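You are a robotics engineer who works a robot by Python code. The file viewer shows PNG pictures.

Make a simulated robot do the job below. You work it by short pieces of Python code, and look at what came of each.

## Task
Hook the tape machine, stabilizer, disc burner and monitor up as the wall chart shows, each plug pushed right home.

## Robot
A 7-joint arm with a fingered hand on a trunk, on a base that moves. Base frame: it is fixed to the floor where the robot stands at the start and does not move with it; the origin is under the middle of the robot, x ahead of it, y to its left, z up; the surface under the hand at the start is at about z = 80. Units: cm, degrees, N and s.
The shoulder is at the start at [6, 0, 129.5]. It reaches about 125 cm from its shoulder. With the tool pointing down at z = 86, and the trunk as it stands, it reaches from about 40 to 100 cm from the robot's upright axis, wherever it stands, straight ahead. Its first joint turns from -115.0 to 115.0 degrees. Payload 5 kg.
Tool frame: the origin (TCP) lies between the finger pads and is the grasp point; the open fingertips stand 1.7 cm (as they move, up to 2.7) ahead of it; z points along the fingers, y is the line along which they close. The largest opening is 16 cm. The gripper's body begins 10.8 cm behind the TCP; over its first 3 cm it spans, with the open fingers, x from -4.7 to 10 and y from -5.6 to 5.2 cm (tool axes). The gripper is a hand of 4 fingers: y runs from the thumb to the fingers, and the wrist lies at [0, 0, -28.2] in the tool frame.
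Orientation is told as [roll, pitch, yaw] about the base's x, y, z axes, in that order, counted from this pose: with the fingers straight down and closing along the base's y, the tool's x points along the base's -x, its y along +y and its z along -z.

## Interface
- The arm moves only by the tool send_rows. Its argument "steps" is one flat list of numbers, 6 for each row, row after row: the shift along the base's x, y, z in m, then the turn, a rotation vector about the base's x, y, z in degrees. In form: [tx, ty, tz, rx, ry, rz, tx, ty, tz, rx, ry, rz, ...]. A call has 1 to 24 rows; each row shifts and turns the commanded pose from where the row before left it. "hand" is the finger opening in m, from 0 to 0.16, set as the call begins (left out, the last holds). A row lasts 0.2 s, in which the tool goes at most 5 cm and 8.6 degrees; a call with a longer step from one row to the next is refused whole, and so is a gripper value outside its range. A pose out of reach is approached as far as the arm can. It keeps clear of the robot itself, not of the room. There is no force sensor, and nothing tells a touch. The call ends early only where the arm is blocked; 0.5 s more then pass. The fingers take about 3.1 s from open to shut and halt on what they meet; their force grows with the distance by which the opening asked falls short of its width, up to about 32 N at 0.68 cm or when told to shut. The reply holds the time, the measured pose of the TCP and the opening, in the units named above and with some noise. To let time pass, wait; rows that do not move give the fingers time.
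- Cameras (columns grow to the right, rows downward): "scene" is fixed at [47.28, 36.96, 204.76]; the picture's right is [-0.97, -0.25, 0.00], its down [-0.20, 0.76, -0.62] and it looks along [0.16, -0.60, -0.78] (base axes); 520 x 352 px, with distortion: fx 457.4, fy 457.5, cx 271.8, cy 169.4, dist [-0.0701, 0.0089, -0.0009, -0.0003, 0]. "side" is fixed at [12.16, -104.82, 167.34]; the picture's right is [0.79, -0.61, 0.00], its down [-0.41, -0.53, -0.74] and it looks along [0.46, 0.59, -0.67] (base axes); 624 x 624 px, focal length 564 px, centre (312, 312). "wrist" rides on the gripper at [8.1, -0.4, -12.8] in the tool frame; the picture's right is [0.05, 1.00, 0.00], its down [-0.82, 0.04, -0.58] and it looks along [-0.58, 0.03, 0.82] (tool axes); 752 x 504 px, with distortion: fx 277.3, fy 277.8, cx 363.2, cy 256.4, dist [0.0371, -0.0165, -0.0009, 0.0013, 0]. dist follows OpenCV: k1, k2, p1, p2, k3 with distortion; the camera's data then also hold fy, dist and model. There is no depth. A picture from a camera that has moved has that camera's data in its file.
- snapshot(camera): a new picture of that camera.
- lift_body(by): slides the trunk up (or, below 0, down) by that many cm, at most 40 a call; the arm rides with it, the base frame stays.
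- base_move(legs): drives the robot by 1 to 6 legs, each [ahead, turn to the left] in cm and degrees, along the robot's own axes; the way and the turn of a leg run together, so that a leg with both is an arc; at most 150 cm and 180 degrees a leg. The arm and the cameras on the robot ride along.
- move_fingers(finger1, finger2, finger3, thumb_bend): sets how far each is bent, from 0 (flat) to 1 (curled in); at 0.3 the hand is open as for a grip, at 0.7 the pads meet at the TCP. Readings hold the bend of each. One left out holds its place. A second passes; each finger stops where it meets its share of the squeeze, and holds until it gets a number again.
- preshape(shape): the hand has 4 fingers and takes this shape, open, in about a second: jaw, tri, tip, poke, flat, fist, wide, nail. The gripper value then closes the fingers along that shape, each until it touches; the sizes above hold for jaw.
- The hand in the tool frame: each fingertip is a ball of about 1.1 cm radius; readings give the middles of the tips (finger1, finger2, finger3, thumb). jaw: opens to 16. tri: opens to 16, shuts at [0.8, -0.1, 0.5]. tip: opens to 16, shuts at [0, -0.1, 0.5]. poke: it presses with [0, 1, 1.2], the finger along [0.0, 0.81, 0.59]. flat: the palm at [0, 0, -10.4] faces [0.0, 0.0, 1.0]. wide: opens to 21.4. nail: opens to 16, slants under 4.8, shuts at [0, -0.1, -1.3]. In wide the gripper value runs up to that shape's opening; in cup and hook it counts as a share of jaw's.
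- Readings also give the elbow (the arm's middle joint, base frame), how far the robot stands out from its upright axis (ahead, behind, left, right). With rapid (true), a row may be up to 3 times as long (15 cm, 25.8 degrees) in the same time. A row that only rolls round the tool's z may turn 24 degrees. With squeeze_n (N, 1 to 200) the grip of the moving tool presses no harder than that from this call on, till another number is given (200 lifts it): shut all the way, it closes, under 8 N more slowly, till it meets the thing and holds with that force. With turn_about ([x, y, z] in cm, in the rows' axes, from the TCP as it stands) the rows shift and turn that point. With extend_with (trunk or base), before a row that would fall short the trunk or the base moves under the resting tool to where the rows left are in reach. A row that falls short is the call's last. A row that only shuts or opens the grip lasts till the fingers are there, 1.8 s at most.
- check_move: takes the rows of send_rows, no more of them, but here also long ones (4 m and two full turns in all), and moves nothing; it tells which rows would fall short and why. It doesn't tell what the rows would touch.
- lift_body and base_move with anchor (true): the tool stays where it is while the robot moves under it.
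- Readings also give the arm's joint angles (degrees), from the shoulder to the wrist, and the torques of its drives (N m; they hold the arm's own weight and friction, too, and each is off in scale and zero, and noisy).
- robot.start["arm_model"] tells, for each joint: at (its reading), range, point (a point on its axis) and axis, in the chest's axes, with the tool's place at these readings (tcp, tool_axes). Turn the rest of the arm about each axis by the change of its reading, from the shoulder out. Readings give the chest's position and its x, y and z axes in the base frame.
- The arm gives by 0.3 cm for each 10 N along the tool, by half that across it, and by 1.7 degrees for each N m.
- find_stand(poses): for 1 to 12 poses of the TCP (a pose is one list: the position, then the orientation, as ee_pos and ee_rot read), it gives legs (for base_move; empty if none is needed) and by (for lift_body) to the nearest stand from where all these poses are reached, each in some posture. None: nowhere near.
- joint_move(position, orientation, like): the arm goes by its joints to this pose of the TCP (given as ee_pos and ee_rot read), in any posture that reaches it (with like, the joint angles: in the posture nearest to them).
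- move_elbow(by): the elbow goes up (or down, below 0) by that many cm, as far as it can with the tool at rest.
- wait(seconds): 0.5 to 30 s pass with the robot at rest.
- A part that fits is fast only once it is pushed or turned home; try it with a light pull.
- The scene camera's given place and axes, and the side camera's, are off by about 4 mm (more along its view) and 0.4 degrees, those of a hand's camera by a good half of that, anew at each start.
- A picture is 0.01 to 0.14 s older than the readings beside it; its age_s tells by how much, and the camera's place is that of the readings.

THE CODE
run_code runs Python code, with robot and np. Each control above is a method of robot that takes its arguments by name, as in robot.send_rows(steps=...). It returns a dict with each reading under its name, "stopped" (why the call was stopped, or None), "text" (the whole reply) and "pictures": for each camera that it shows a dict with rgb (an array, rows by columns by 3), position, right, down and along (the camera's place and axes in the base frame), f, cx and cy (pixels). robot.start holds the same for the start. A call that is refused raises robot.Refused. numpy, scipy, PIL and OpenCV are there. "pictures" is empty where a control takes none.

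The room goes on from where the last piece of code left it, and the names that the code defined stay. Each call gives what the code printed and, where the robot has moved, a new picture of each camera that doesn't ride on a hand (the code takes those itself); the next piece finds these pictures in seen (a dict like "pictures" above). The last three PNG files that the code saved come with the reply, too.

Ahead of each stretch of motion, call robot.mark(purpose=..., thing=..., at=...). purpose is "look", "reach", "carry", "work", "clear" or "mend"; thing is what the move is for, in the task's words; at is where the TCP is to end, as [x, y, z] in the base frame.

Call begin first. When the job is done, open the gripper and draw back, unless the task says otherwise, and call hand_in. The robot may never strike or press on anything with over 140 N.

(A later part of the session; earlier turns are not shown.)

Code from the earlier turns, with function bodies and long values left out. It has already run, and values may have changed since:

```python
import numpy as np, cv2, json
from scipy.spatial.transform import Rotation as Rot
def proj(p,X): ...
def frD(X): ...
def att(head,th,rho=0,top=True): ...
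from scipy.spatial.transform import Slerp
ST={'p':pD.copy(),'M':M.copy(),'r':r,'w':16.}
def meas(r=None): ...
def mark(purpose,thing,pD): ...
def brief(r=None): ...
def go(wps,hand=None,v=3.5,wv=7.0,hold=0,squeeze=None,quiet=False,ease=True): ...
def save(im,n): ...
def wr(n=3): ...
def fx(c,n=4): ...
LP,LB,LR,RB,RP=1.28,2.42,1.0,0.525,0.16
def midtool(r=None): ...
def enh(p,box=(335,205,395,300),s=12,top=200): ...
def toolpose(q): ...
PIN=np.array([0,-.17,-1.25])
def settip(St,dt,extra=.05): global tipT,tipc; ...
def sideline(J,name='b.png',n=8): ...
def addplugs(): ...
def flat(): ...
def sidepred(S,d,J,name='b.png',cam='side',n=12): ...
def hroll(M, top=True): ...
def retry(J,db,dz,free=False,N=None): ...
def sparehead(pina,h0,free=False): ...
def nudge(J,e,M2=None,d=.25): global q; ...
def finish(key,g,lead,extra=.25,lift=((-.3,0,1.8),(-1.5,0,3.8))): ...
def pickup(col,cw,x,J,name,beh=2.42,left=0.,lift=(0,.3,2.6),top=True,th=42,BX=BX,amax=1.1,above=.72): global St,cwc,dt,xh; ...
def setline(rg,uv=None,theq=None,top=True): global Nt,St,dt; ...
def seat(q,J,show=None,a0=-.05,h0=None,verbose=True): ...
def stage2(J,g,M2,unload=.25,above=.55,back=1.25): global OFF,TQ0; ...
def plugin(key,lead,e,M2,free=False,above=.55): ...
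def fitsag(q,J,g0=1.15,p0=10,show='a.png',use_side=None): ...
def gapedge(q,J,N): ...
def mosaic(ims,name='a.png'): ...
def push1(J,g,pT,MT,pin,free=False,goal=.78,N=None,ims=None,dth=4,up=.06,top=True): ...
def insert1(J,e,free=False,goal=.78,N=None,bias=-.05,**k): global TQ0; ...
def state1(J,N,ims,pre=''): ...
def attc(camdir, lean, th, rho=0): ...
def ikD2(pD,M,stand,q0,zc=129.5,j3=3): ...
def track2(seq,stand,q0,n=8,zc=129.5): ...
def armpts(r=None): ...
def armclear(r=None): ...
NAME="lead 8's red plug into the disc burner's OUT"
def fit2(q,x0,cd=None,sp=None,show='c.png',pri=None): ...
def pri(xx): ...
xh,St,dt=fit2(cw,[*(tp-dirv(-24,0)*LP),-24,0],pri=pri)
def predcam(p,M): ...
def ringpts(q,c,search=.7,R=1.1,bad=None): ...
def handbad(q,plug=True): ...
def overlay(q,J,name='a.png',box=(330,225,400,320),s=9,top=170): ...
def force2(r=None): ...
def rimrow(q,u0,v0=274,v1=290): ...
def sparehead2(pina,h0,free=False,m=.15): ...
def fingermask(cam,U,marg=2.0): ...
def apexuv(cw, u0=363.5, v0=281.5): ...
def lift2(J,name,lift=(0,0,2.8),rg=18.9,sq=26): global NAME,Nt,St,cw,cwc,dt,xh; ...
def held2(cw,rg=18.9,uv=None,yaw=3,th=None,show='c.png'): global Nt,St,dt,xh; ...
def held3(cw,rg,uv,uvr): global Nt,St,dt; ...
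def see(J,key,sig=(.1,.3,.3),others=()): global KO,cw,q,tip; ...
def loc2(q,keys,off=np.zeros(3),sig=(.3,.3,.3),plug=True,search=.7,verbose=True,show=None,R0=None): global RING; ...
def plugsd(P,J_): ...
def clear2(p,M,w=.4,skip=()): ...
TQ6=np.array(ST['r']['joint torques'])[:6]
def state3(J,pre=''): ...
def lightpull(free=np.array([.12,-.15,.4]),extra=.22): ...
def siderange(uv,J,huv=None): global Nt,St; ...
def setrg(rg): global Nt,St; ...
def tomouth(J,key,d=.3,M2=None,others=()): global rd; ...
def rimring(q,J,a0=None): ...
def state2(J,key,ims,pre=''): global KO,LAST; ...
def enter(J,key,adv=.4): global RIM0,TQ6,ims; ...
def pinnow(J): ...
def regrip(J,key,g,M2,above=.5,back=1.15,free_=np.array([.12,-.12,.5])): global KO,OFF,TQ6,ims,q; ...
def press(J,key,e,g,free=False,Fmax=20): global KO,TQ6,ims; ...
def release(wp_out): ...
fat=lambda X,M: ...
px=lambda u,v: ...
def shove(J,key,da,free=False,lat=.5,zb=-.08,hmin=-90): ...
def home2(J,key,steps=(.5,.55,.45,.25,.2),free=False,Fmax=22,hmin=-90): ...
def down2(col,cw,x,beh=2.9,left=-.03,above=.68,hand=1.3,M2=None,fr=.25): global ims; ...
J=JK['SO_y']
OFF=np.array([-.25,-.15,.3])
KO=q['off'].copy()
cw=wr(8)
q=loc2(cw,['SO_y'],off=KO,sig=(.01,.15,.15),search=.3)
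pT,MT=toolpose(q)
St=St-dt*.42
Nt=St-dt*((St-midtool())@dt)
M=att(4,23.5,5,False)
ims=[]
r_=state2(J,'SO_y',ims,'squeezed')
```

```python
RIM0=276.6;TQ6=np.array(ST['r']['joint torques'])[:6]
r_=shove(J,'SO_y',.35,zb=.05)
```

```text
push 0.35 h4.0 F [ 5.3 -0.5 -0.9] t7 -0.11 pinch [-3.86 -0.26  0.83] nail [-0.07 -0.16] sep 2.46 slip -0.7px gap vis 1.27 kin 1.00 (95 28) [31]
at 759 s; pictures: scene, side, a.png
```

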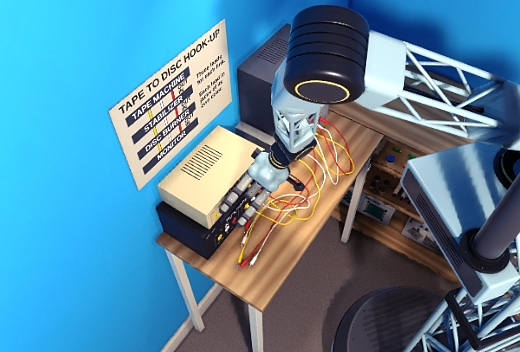

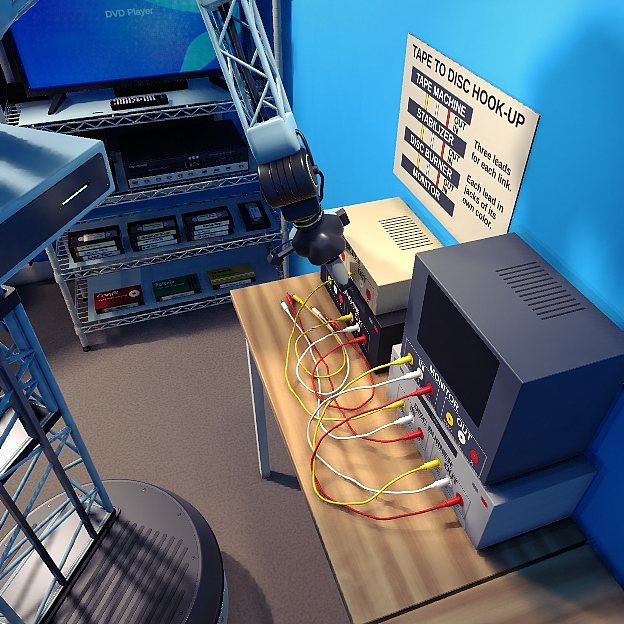

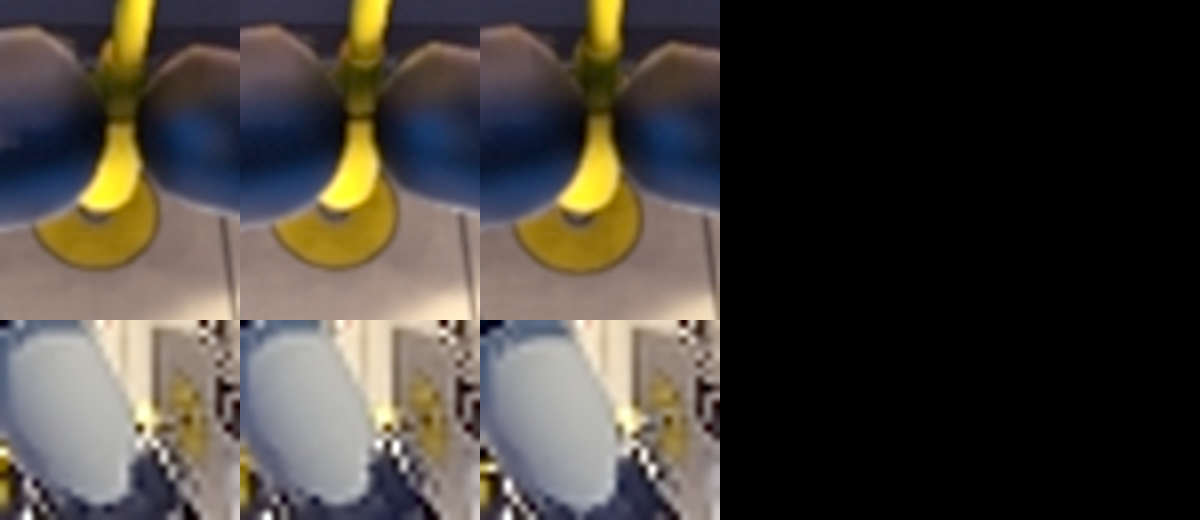

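```python
r_=shove(J,'SO_y',.3,zb=.05)
```

```text
push 0.30 h4.0 F [11.3 -0.2 -3.2] t7 -0.12 pinch [-3.81 -0.31  0.95] nail [-0.12 -0.04] sep 2.46 slip -0.4px gap vis 1.00 kin 0.95 (114 31) [29]
at 759 s; pictures: scene, side, a.png
```

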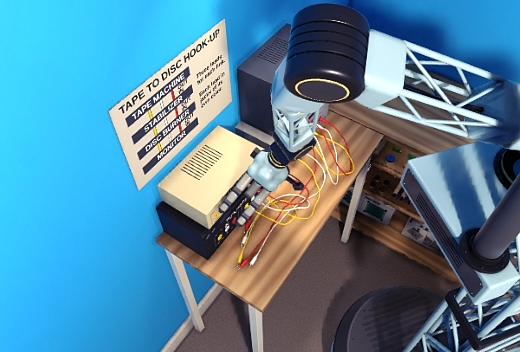

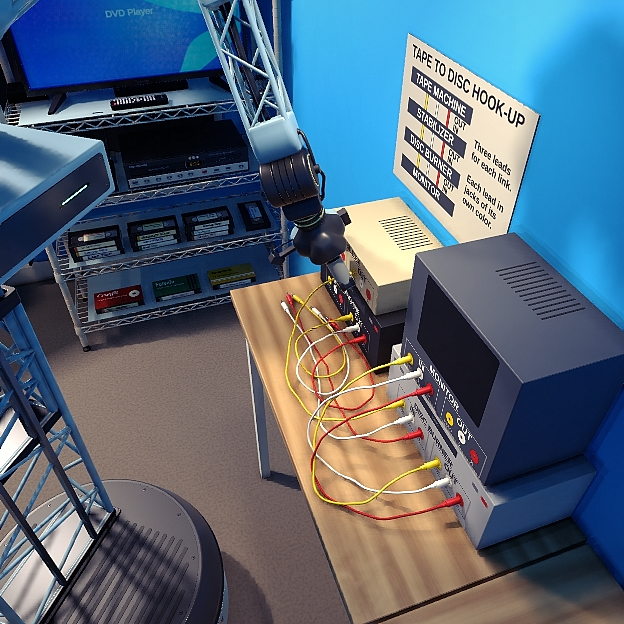

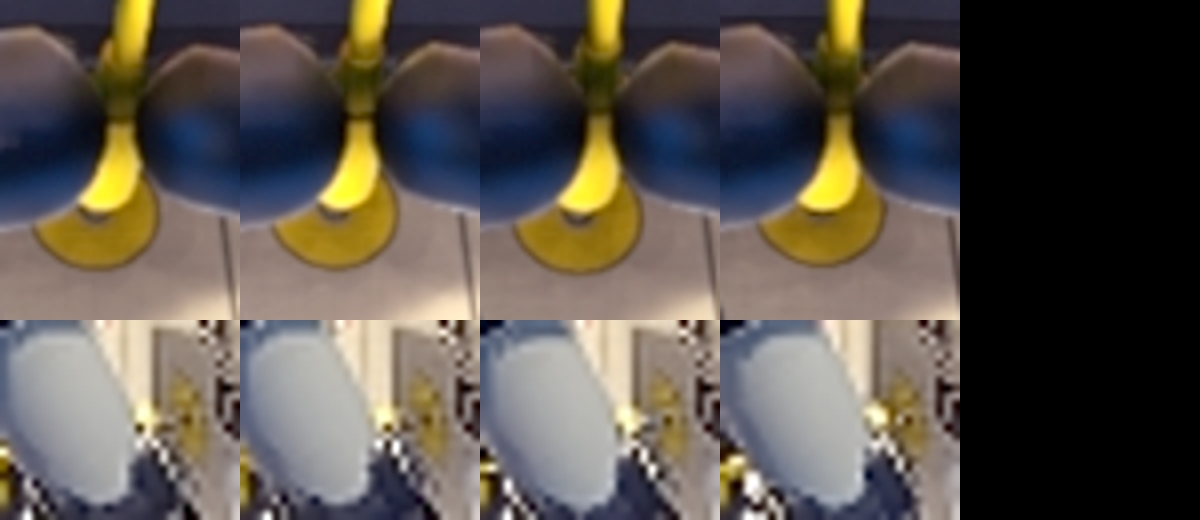

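```python
RIM0=277.0
ok=home2(J,'SO_y',steps=(.45,.45,.35,.25,.2),Fmax=22);print(ok);armclear()
```

```text
push 0.45 h4.5 F [13.7  0.7 -2.6] t7 -0.25 pinch [-3.45 -0.15  1.09] nail [0.04 0.1 ] sep 2.46 slip 2.7px gap vis 0.96 kin 0.60 (63 30) []
False
elbow [-27.35  30.09 163.46] wrist [-14.06  14.23 122.5 ] j6 pt [-14.04  14.28 122.53] j5 pt [-20.66  26.23 150.72] {'mon': 16.9, 'stab': 12.7, 'wall': 30.8}
at 761 s; pictures: scene, side, a.png
```

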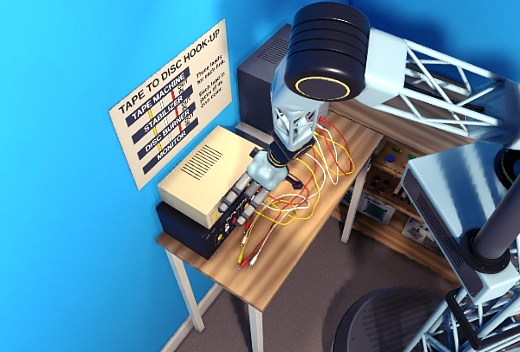

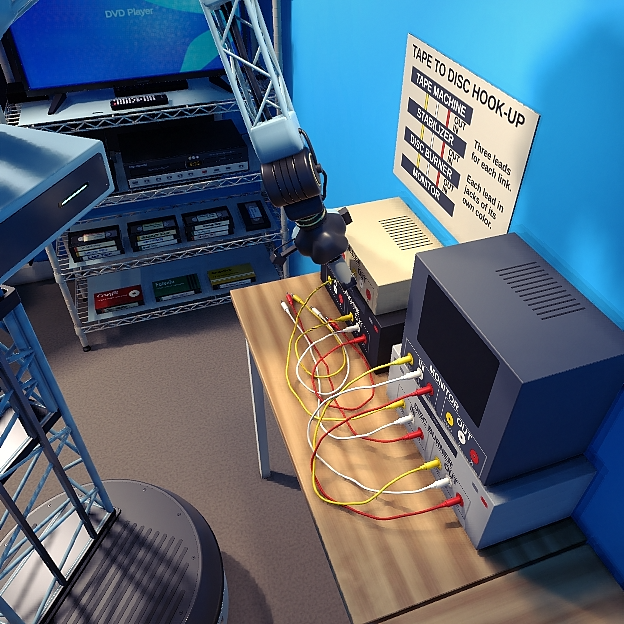

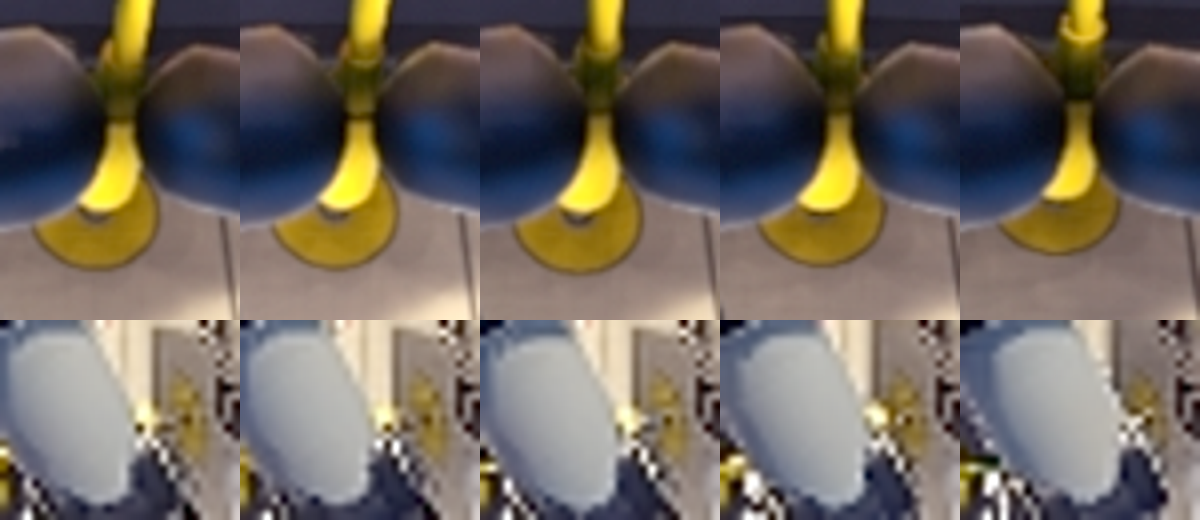

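```python
import inspect
cw=wr(5);cd=fx('side',8);cs=fx('scene',6)
save(enh(cw,(250,130,490,340),4,190),'a.png')
u=proj(cd,frD(J))[0].astype(int)
save(enh(cd,(u[0]-70,u[1]-50,u[0]+50,u[1]+60),8,230),'b.png')
u=proj(cs,frD(J))[0].astype(int);print(u)
save(enh(cs,(max(0,u[0]-80),max(0,u[1]-70),min(520,u[0]+80),min(352,u[1]+70)),6,230),'c.png')
print(ST['r']['fingertips'],ST['r']['opening'] if 'opening' in ST['r'] else list(ST['r'].keys()))
```

```text
[244 182]
[[2.97, 12.43, -1.45], [0.06, 0.98, -1.16], [-2.99, 12.61, -1.64], [-0.03, -1.48, -1.32]] ['stopped', 'text', 'clock', 'ee_pos', 'ee_rot', 'grip_width', 'shape', 'bend', 'fingertips', 'joint angles', 'joint torques', 'elbow', "joints allow a turn about the tool's z of", 'trunk travel left (down, up)', 'robot x, y, heading', 'stands out', 'chest position', 'chest axes', 'pictures']
at 761 s; pictures: a.png, b.png, c.png
```

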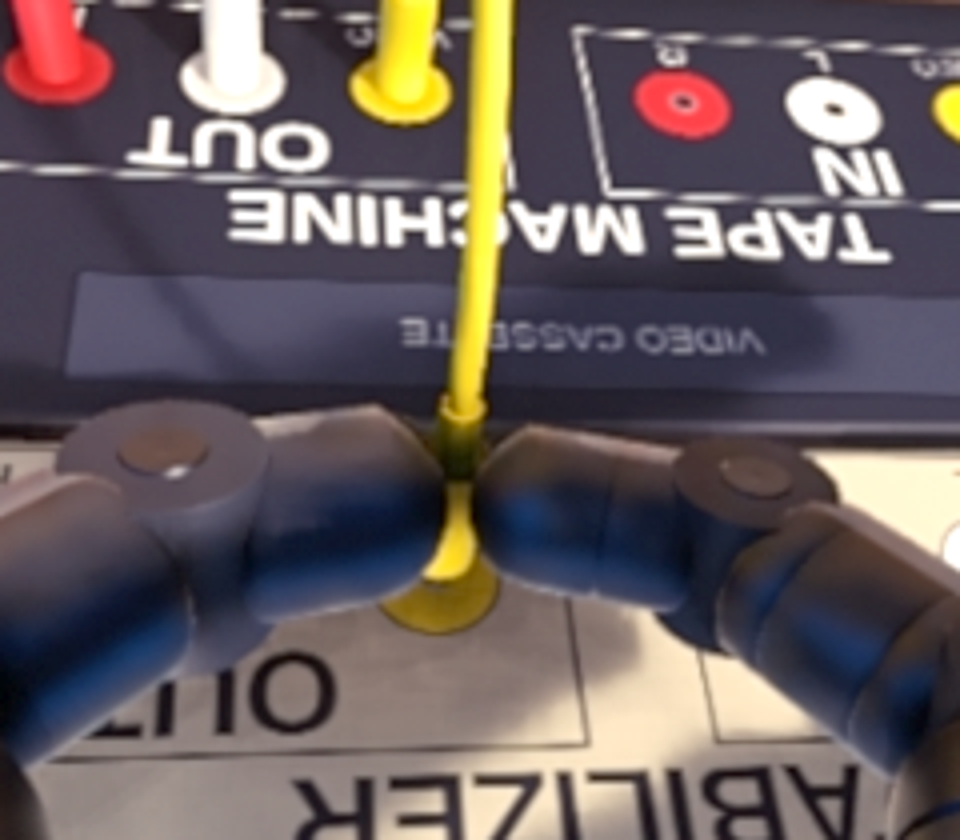

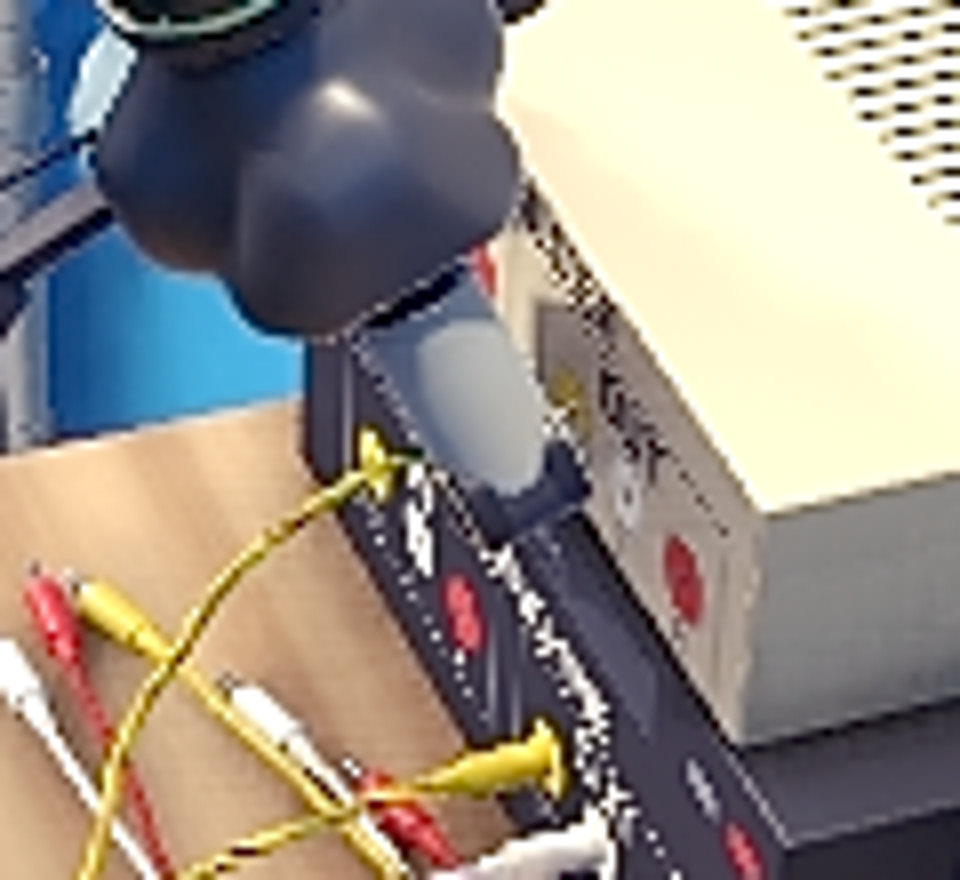

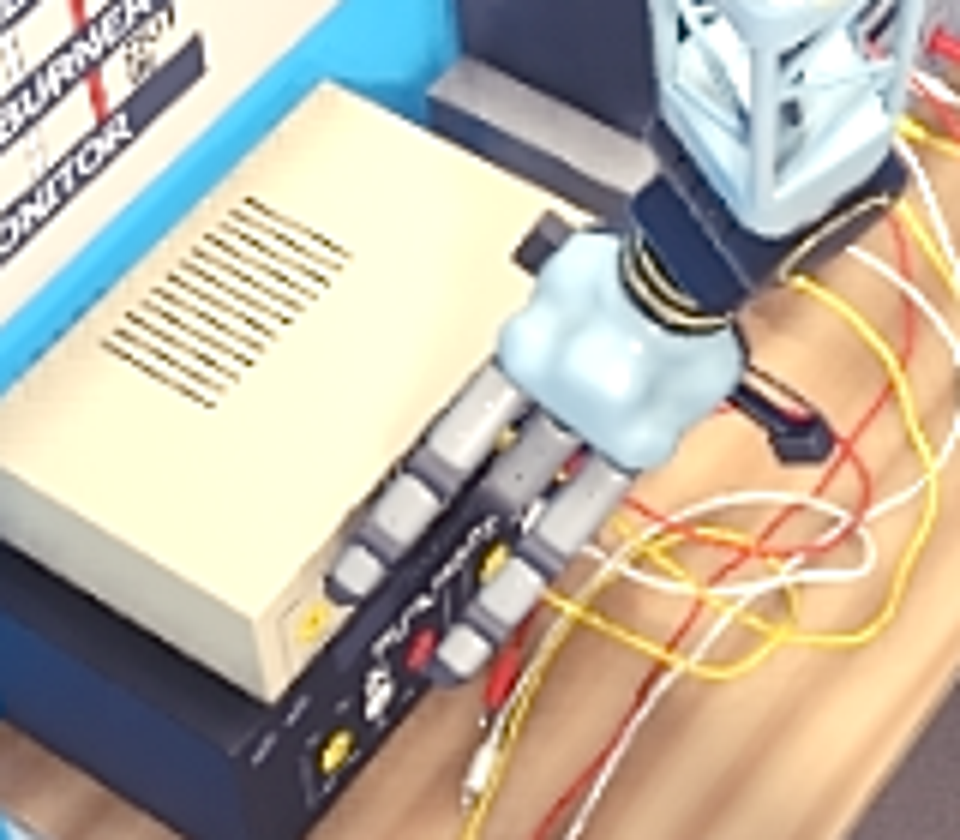

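```python
q=loc2(wr(6),['SO_y','TI_r','TI_w'],off=KO,sig=(.1,.15,.15),verbose=True,search=.3)
pT,MT=toolpose(q);print(pT+MT@midtool()-J,hroll(MT,False),MT@dt,pT+MT@St-J,pT+MT@Nt-J)
box=(330,205,400,300);im=enh(q,box,10,190).copy()
g=.96
for s,r,c in ((0,0,(0,255,0)),(g,RB,(0,255,255)),(g+LB,RB,(255,0,255)),(g+LB+LR,.32,(255,0,0)),(0,1.07,(0,255,0))):
    for t in np.linspace(0,2*np.pi,40):
        u=proj(q,frD(J+[-s,r*np.cos(t),r*np.sin(t)]))[0];cv2.circle(im,tuple(np.round((u-box[:2]+.5)*10).astype(int)),1,c,-1)
save(im,'a.png');sideline(J,'b.png',10);print(force2(),ST['r']['joint torques'])
```

```text
rings [('TI_r', 69, 1.075, 145), ('TI_w', 72, 1.086, 324)] off [-0.32 -0.14 -0.32] rms 0.30
[-3.49 -0.25  1.  ] [ 4.22 23.24  5.24] [0.99 0.09 0.08] [-0.64  0.2   0.24] [-3.41 -0.06  0.01]
[13.7  0.7 -2.6] [-1.59, -46.71, -9.16, -11.98, 2.09, -2.08, -0.25]
at 761 s; pictures: a.png, b.png
```

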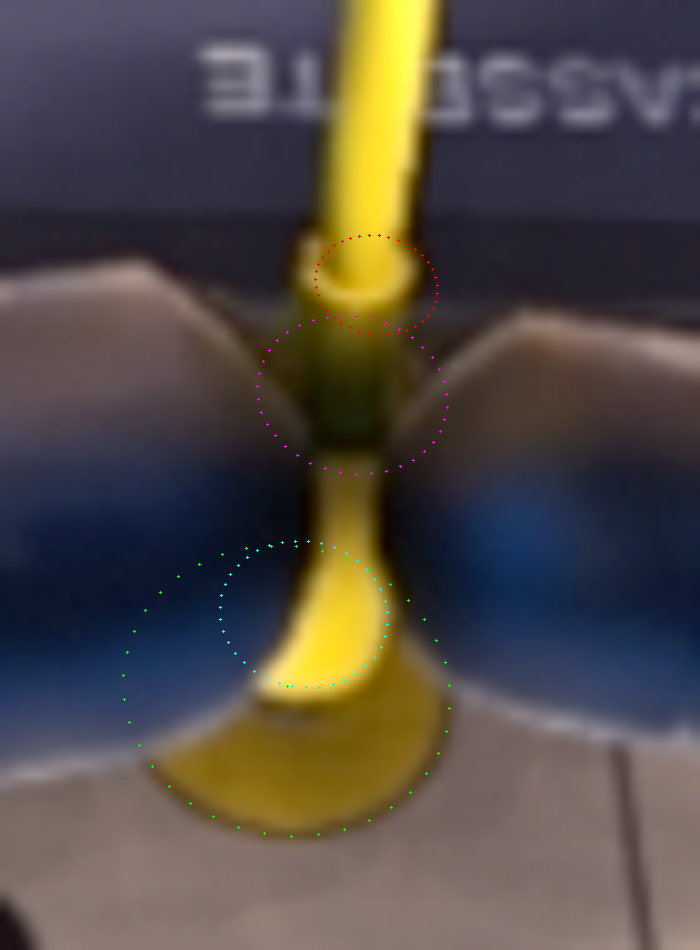

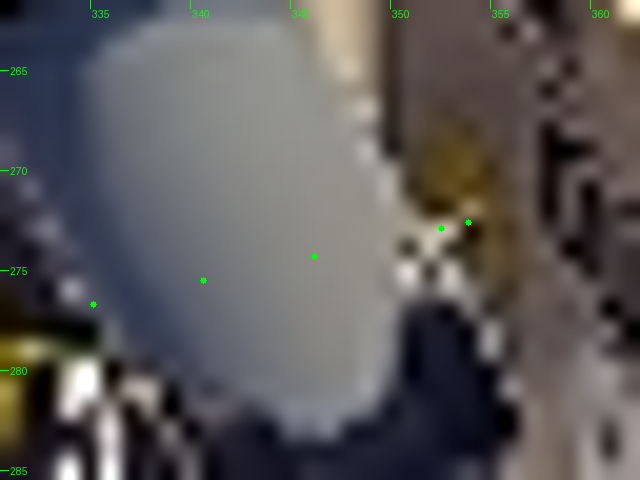

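```python
KO=q['off'].copy()
mark('work',NAME,ST['p']+[.8,0,0])
ST['r']=robot.send_rows(steps=[0.]*6,hand=0.,squeeze_n=30);ST['w']=0;flat()
ims=[];r=state2(J,'SO_y',ims,'resq');RIM0=rimring(LAST[0],J)[0]
print(sparehead2(-3.2,-90))
h0,th,ro=hroll(ST['M'],False);M=att(max(h0,sparehead2(-3.15,-90)+1.2),th,ro,False)
go([(ST['p']+ST['M']@Nt+[.2,.05,.17]-M@Nt,M)],v=.2,wv=1.5,quiet=True);r=state2(J,'SO_y',ims,'push .2 up .17');mosaic(ims)
```

```text
bend [0.01, 0.74, 0.0, 0.6]
resq F [12.2  0.8 -3.9] t7 -0.11 pinch [-3.39 -0.24  0.92] nail [-0.05 -0.07] sep 2.46 slip 3.7px gap vis 0.94 kin 0.54 (77 25) []
5.245966369516449
push .2 up .17 F [17.8  2.4 -2.7] t7 -0.25 pinch [-3.4  -0.23  0.99] nail [-0.03 -0.  ] sep 2.46 slip 0.0px gap vis 0.83 kin 0.57 (31 26) []
at 763 s; pictures: scene, side, a.png
```

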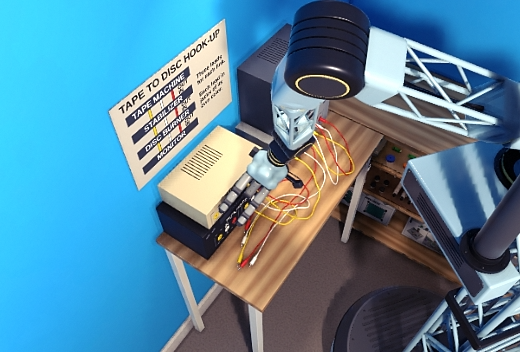

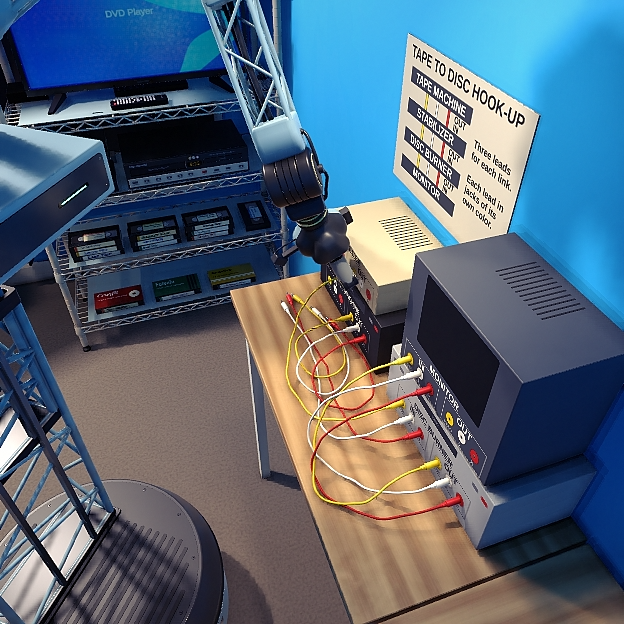

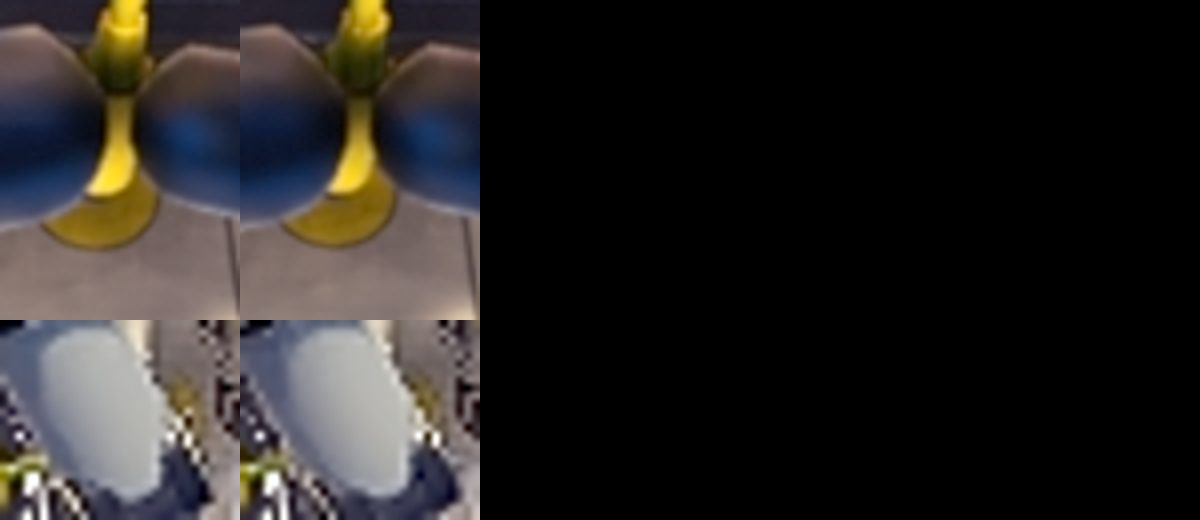

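```python
r=shove(J,'SO_y',.3,zb=.05)
```

```text
push 0.30 h6.7 F [ 2.5  3.4 -6.1] t7 0.03 pinch [-2.67 -0.45  1.4 ] nail [-0.11  0.19] sep 1.70 slip -1.4px gap vis -0.41 kin -0.26 (10 4) []
at 764 s; pictures: scene, side, a.png
```

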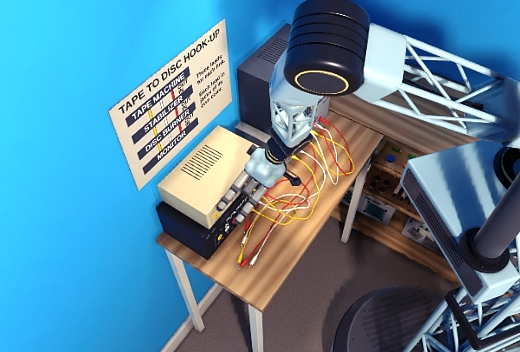

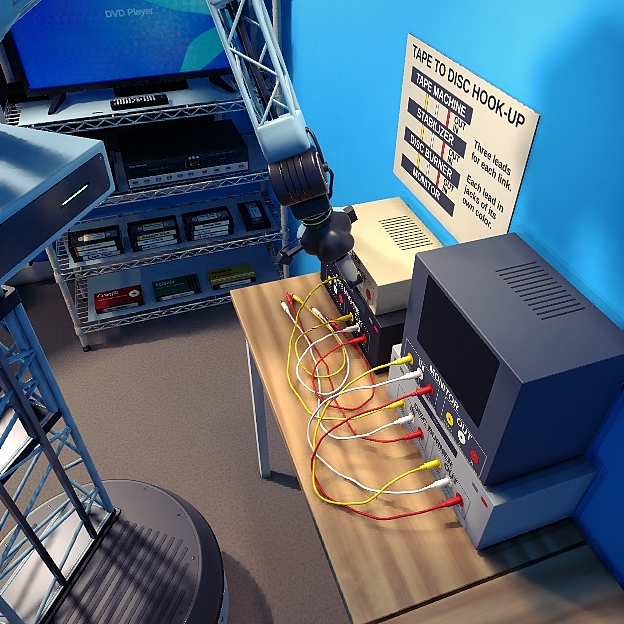

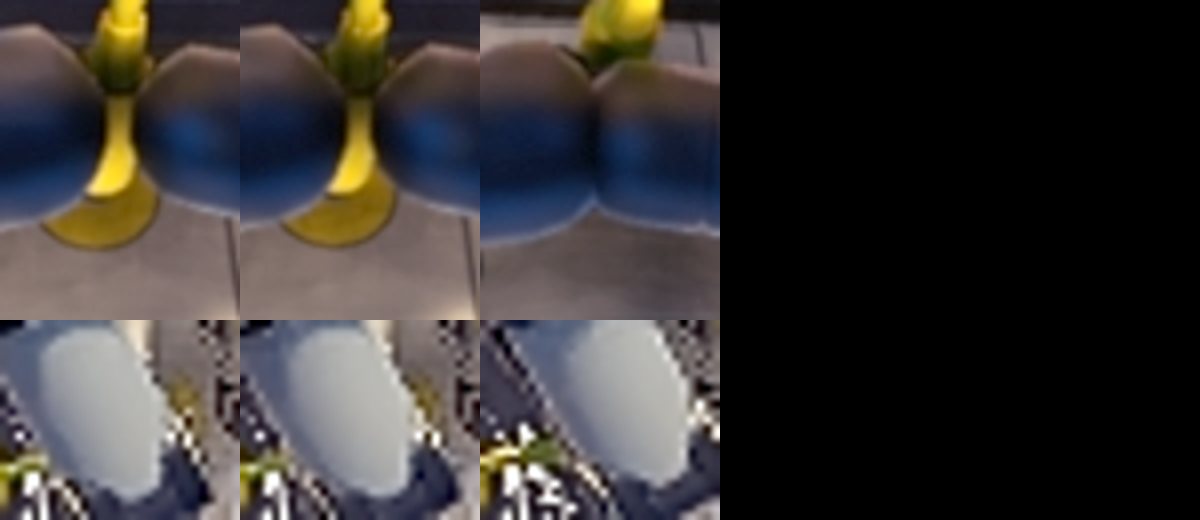

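```python
KO=np.array([-.28,-.13,-.25])
q=loc2(wr(6),['TI_r','TI_w'],off=KO,sig=(.1,.15,.15),verbose=True,search=.3)
pT,MT=toolpose(q);print(pT+MT@midtool()-J,hroll(MT,False),ST['r']['fingertips'],ST['r']['bend'])
box=(320,195,410,300);im=enh(q,box,9,190).copy()
g=.85
for s,r,c in ((0,0,(0,255,0)),(g,RB,(0,255,255)),(g+LB,RB,(255,0,255)),(g+LB+LR,.32,(255,0,0)),(0,1.07,(0,255,0))):
    for t in np.linspace(0,2*np.pi,40):
        u=proj(q,frD(J+[-s,r*np.cos(t),r*np.sin(t)]))[0];cv2.circle(im,tuple(np.round((u-box[:2]+.5)*9).astype(int)),1,c,-1)
save(im,'a.png');sideline(J,'b.png',10)
cd=fx('side',8);u=proj(cd,frD(J))[0].astype(int)
save(enh(cd,(u[0]-45,u[1]-25,u[0]+25,u[1]+35),12,230),'c.png')
```

```text
rings [('TI_r', 72, 1.076, 147), ('TI_w', 72, 1.083, 321)] off [-0.29 -0.21 -0.18] rms 0.27
[-2.64 -0.52  1.54] [ 6.14 23.43  5.31] [[3.05, 12.37, -1.37], [0.02, 0.49, -1.48], [-2.98, 12.62, -1.76], [0.03, -1.21, -1.51]] [0.01, 0.77, 0.0, 0.87]
at 764 s; pictures: a.png, b.png, c.png
```

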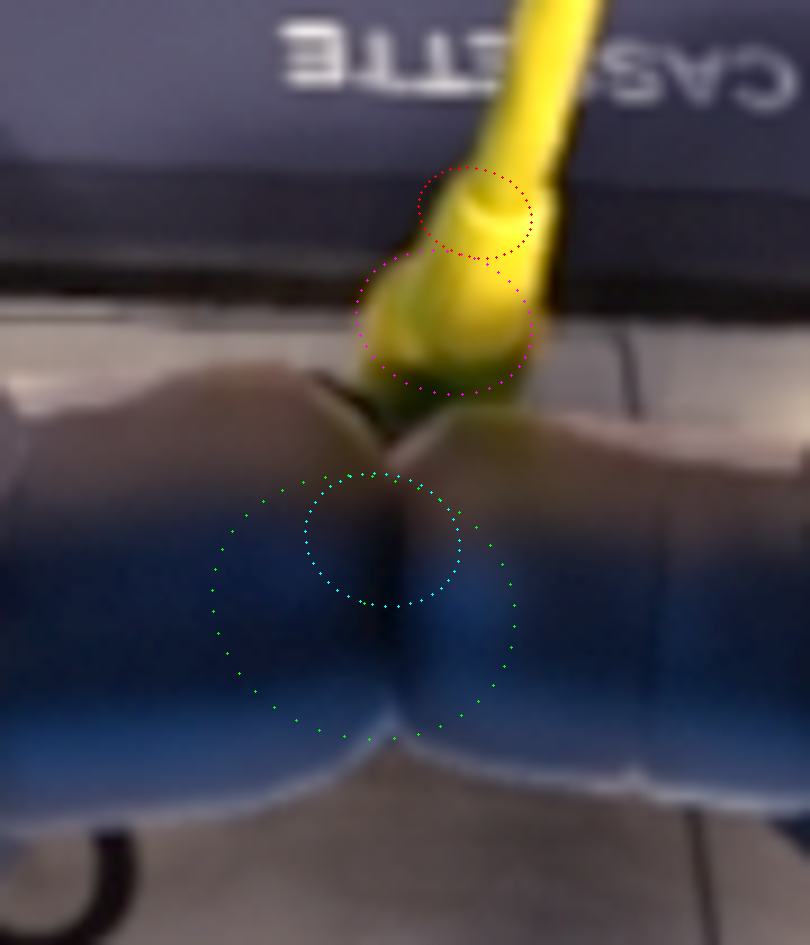

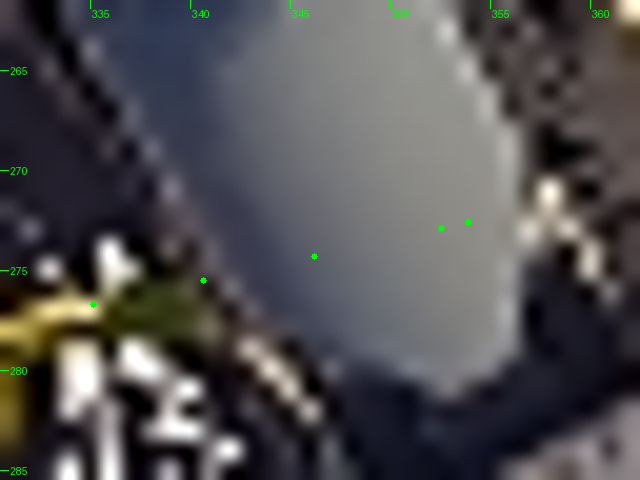

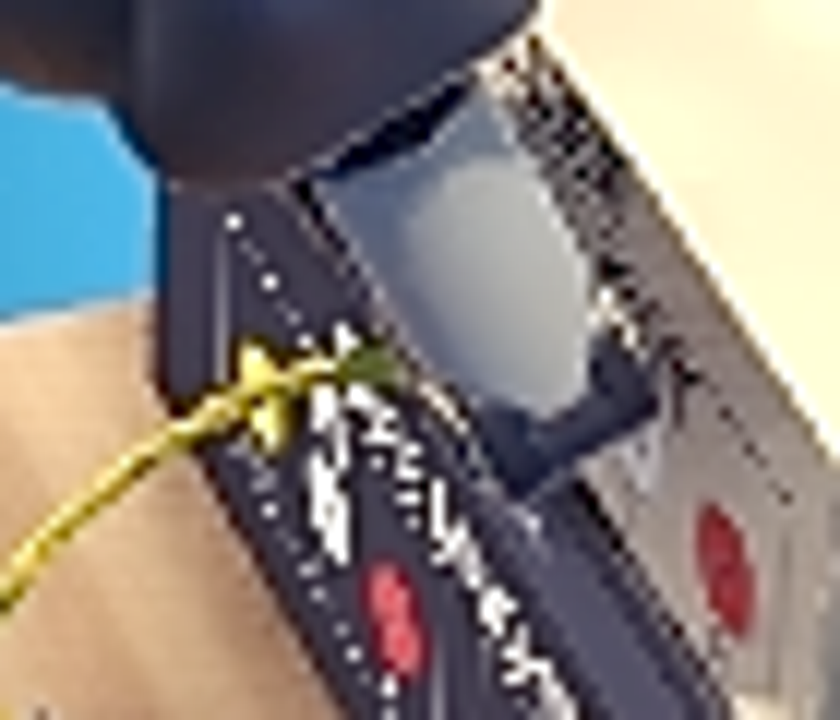

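```python
def regrip(J,key,g,M2,above=.5,back=1.15,first=(-.15,0,0),side=0.,others=()):
    global TQ6,ims,OFF,KO,q
    M=ST['M'];p0=ST['p'].copy();mark('work',NAME,J+[-3,0,-.5])
    go([(p0+first,M)],hand=1.15,squeeze=200,hold=2,v=.4,quiet=True)
    OFF=meas()[0]-ST['p']+KO;T=np.array([-(g+LB+back),side,above]);m=midtool()
    tc=lambda P,M_:(J+P-M_@m-OFF,M_)
    go([tc(T+[.1,0,.6],Slerp([0,1],Rot.from_matrix(np.array([M,M2])))(.7).as_matrix()),tc(T,M2)],v=.6,wv=4,quiet=True)
    cw=wr(4);q=loc2(cw,[key,*others],off=KO,sig=(.03,.15,.15),plug=False,search=.25);pT,MT=toolpose(q);pin=pT+MT@midtool()-J;print('pinch',pin,'want',T)
    box=(325,215,405,305);im=enh(q,box,7,190).copy()
    for P,c in ((J,(0,255,0)),(J+[0,0,1.07],(0,255,0)),(J+[-g-LB,0,0],(0,255,255)),(J+[-g-LB,0,RB],(0,255,255))):
        u=proj(q,frD(P))[0];cv2.circle(im,tuple(np.round((u-box[:2]+.5)*7).astype(int)),3,c,-1)
    save(im,'a.png');sideline(J,'b.png',10);return T-pin
KO=q['off'].copy()
g=.85
e=regrip(J,'SO_y',g,att(2,40,4,False),first=(-.3,.1,.55),side=.1,above=.45);print(e)
```

```text
rings [('SO_y', 36, 1.032, 56)] off [-0.29 -0.08 -0.2 ] rms 0.40
pinch [-4.42  0.21  0.49] want [-4.42  0.1   0.45]
[-0.   -0.11 -0.04]
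at 766 s; pictures: scene, side, a.png, b.png
```

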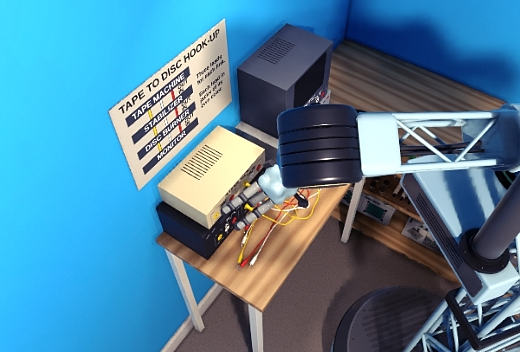

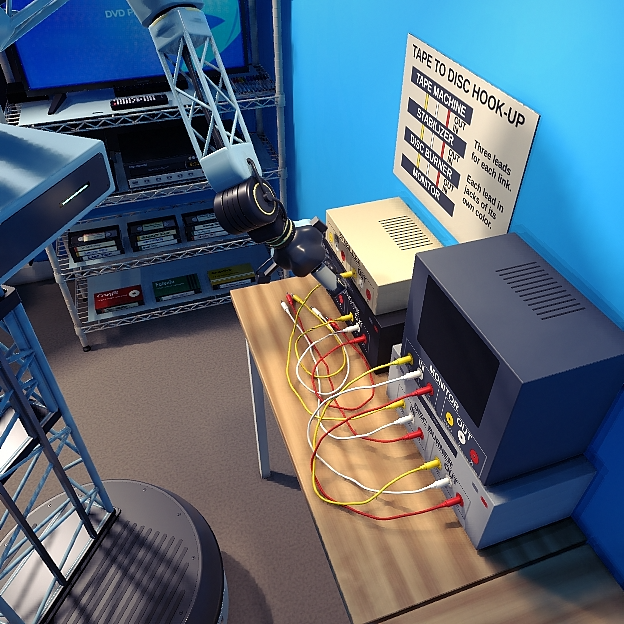

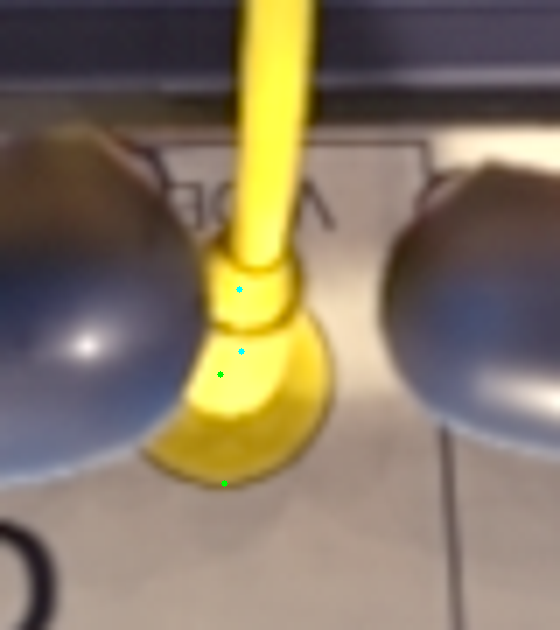

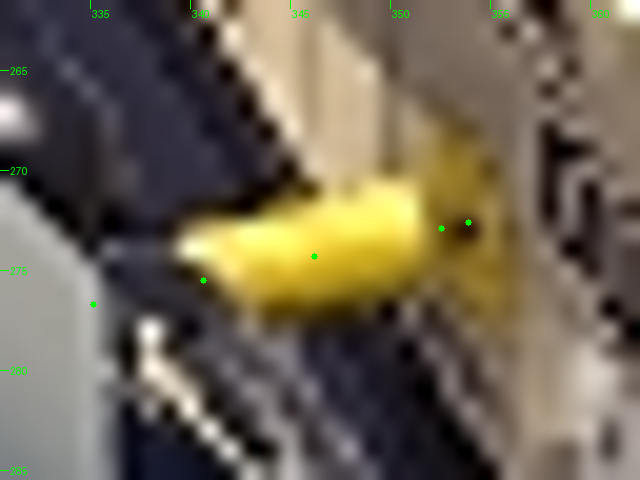

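```python
KO=q['off'].copy();M=ST['M'];ims=[]
go([(ST['p']+[0,-.25,-.15],M)],v=.3,quiet=True)
TQ6=np.array(ST['r']['joint torques'])[:6];pa=pinnow(J)[0]
ST['r']=robot.send_rows(steps=[0.]*12,hand=0.,squeeze_n=25);ST['w']=0;flat()
state3(J,'closed')
h,th,ro=hroll(M,False);M=att(2.5,th,ro,False)
go([(ST['p']+ST['M']@PIN+[g+.35,0,.1]-M@PIN,M)],v=.22,wv=1.5,quiet=True)
pin,F=state3(J,'push');print('travel',pin[0]-pa)
```

```text
bend [0.14, 0.75, 0.0, 0.86]
closed F [ 4.3  2.  -1.6] t7 -0.03 pinch [-4.36 -0.33  0.42] sep 2.34
push F [19.3 -0.1 -1.5] t7 -0.12 pinch [-3.93 -0.18  0.59] sep 2.49
travel 0.5373230698629126
at 772 s; pictures: scene, side, a.png
```

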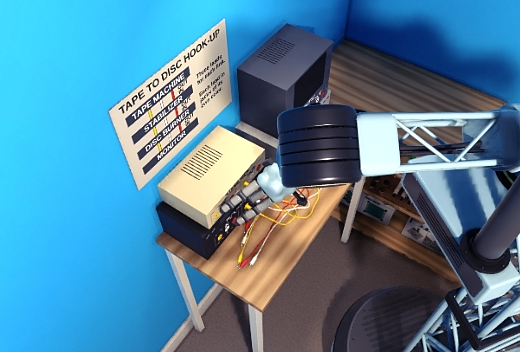

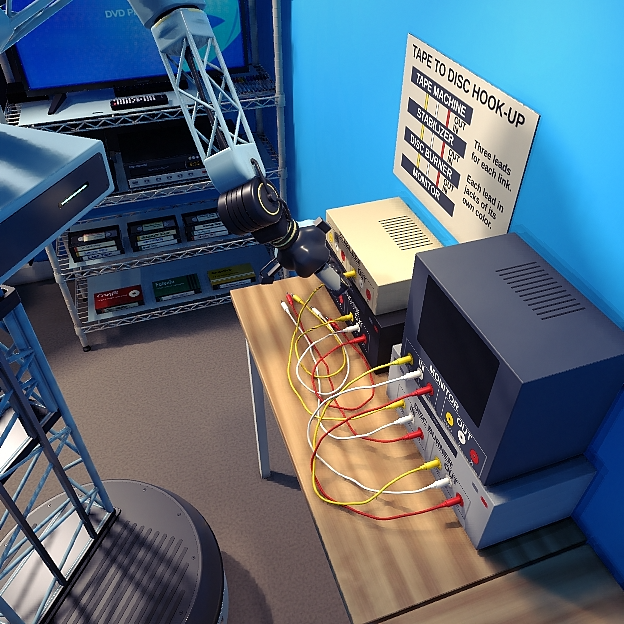

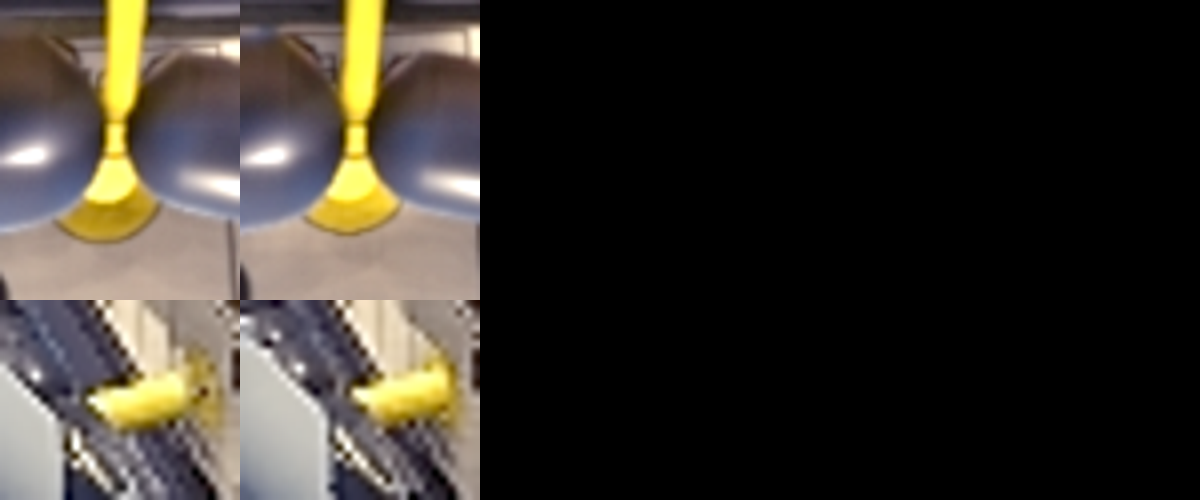

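```python
def push3(J,da,dz=0.,db=0.,h=None):
    h0,th,ro=hroll(ST['M'],False);M=att(h0 if h is None else h,th,ro,False)
    go([(ST['p']+ST['M']@PIN+[da,db,dz]-M@PIN,M)],v=.22,wv=1.5,quiet=True)
    pin,F=state3(J,'push %.2f'%da);print('travel %.2f'%(pin[0]-pa));return pin,F
pin,F=push3(J,.4)
cd=fx('side',10);seat(cd,J,'b.png');sideline(J,'c.png',10)
```

```text
push 0.40 F [23.5  0.5  0.5] t7 0.03 pinch [-3.84 -0.17  0.59] sep 2.49
travel 0.63
gap 0.33 side 0.11 head -2.7 front 0.9/22 rear 0.1/36
at 773 s; pictures: scene, side, a.png, b.png, c.png
```

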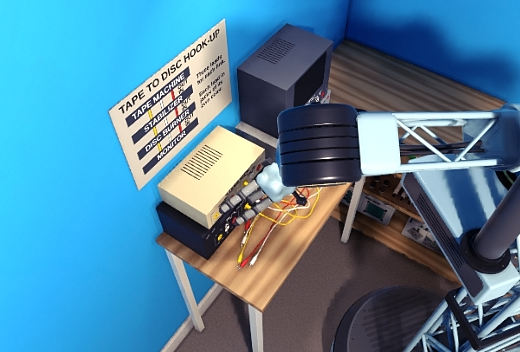

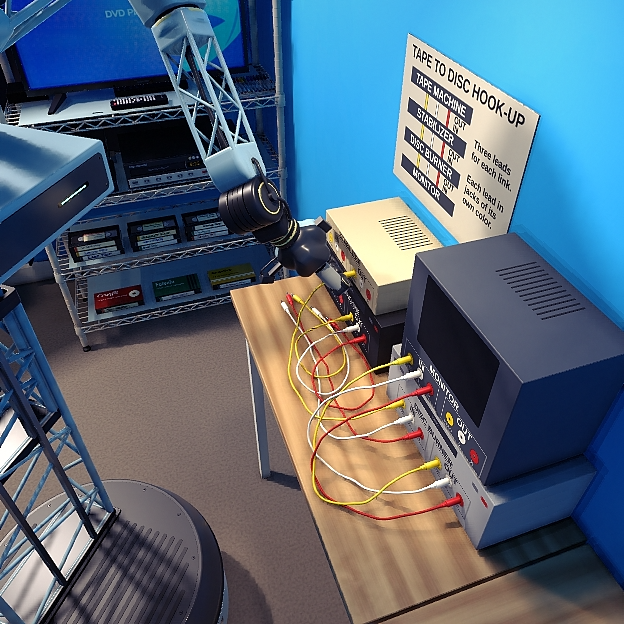

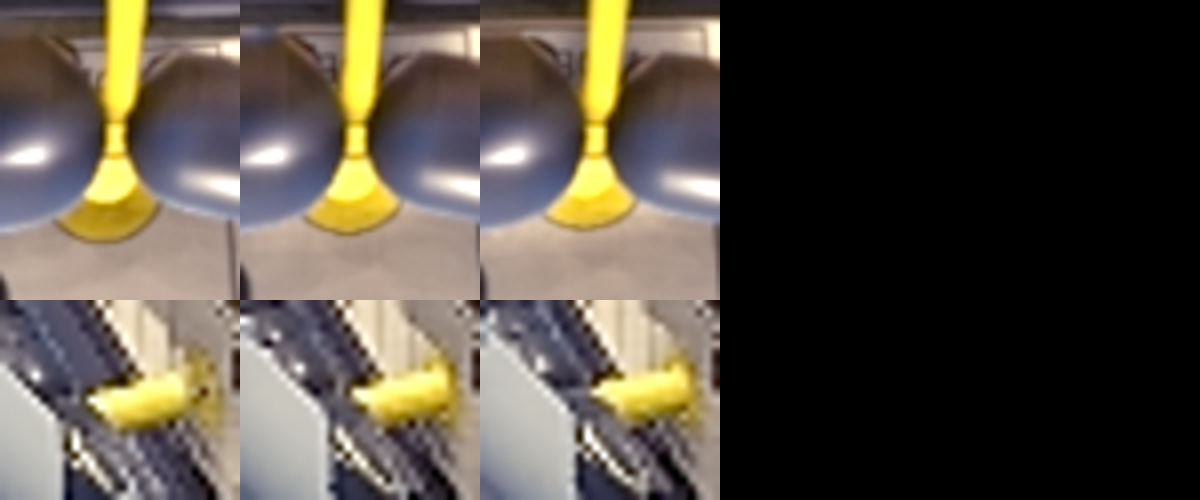

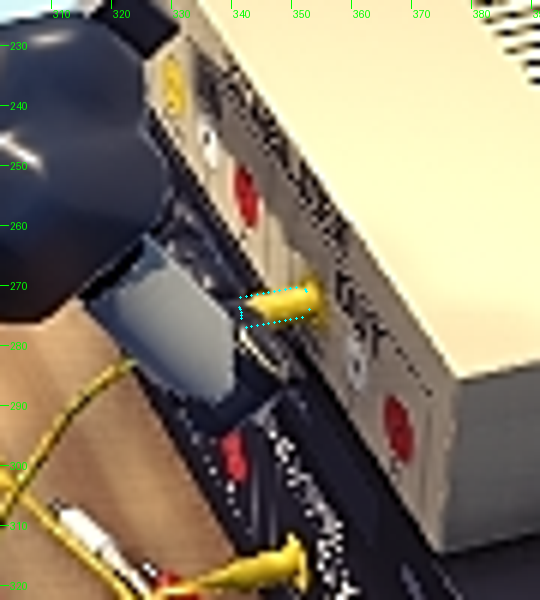

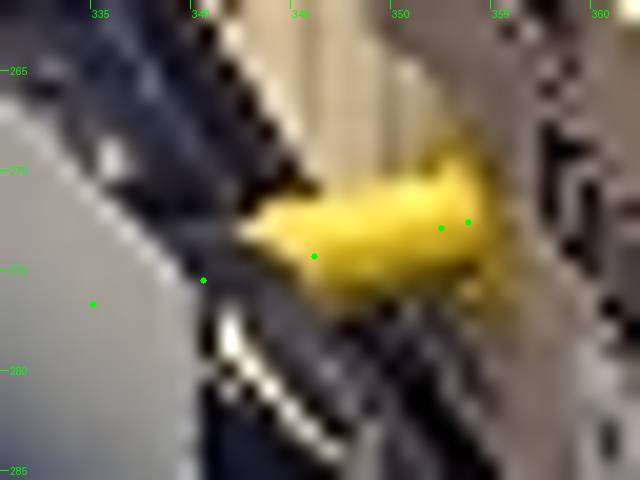

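```python
pin,F=push3(J,.35)
sideline(J,'c.png',10)
```

```text
push 0.35 F [32.9 -1.  -1.5] t7 -0.09 pinch [-3.73 -0.25  0.72] sep 2.49
travel 0.73
at 773 s; pictures: scene, side, a.png, c.png
```

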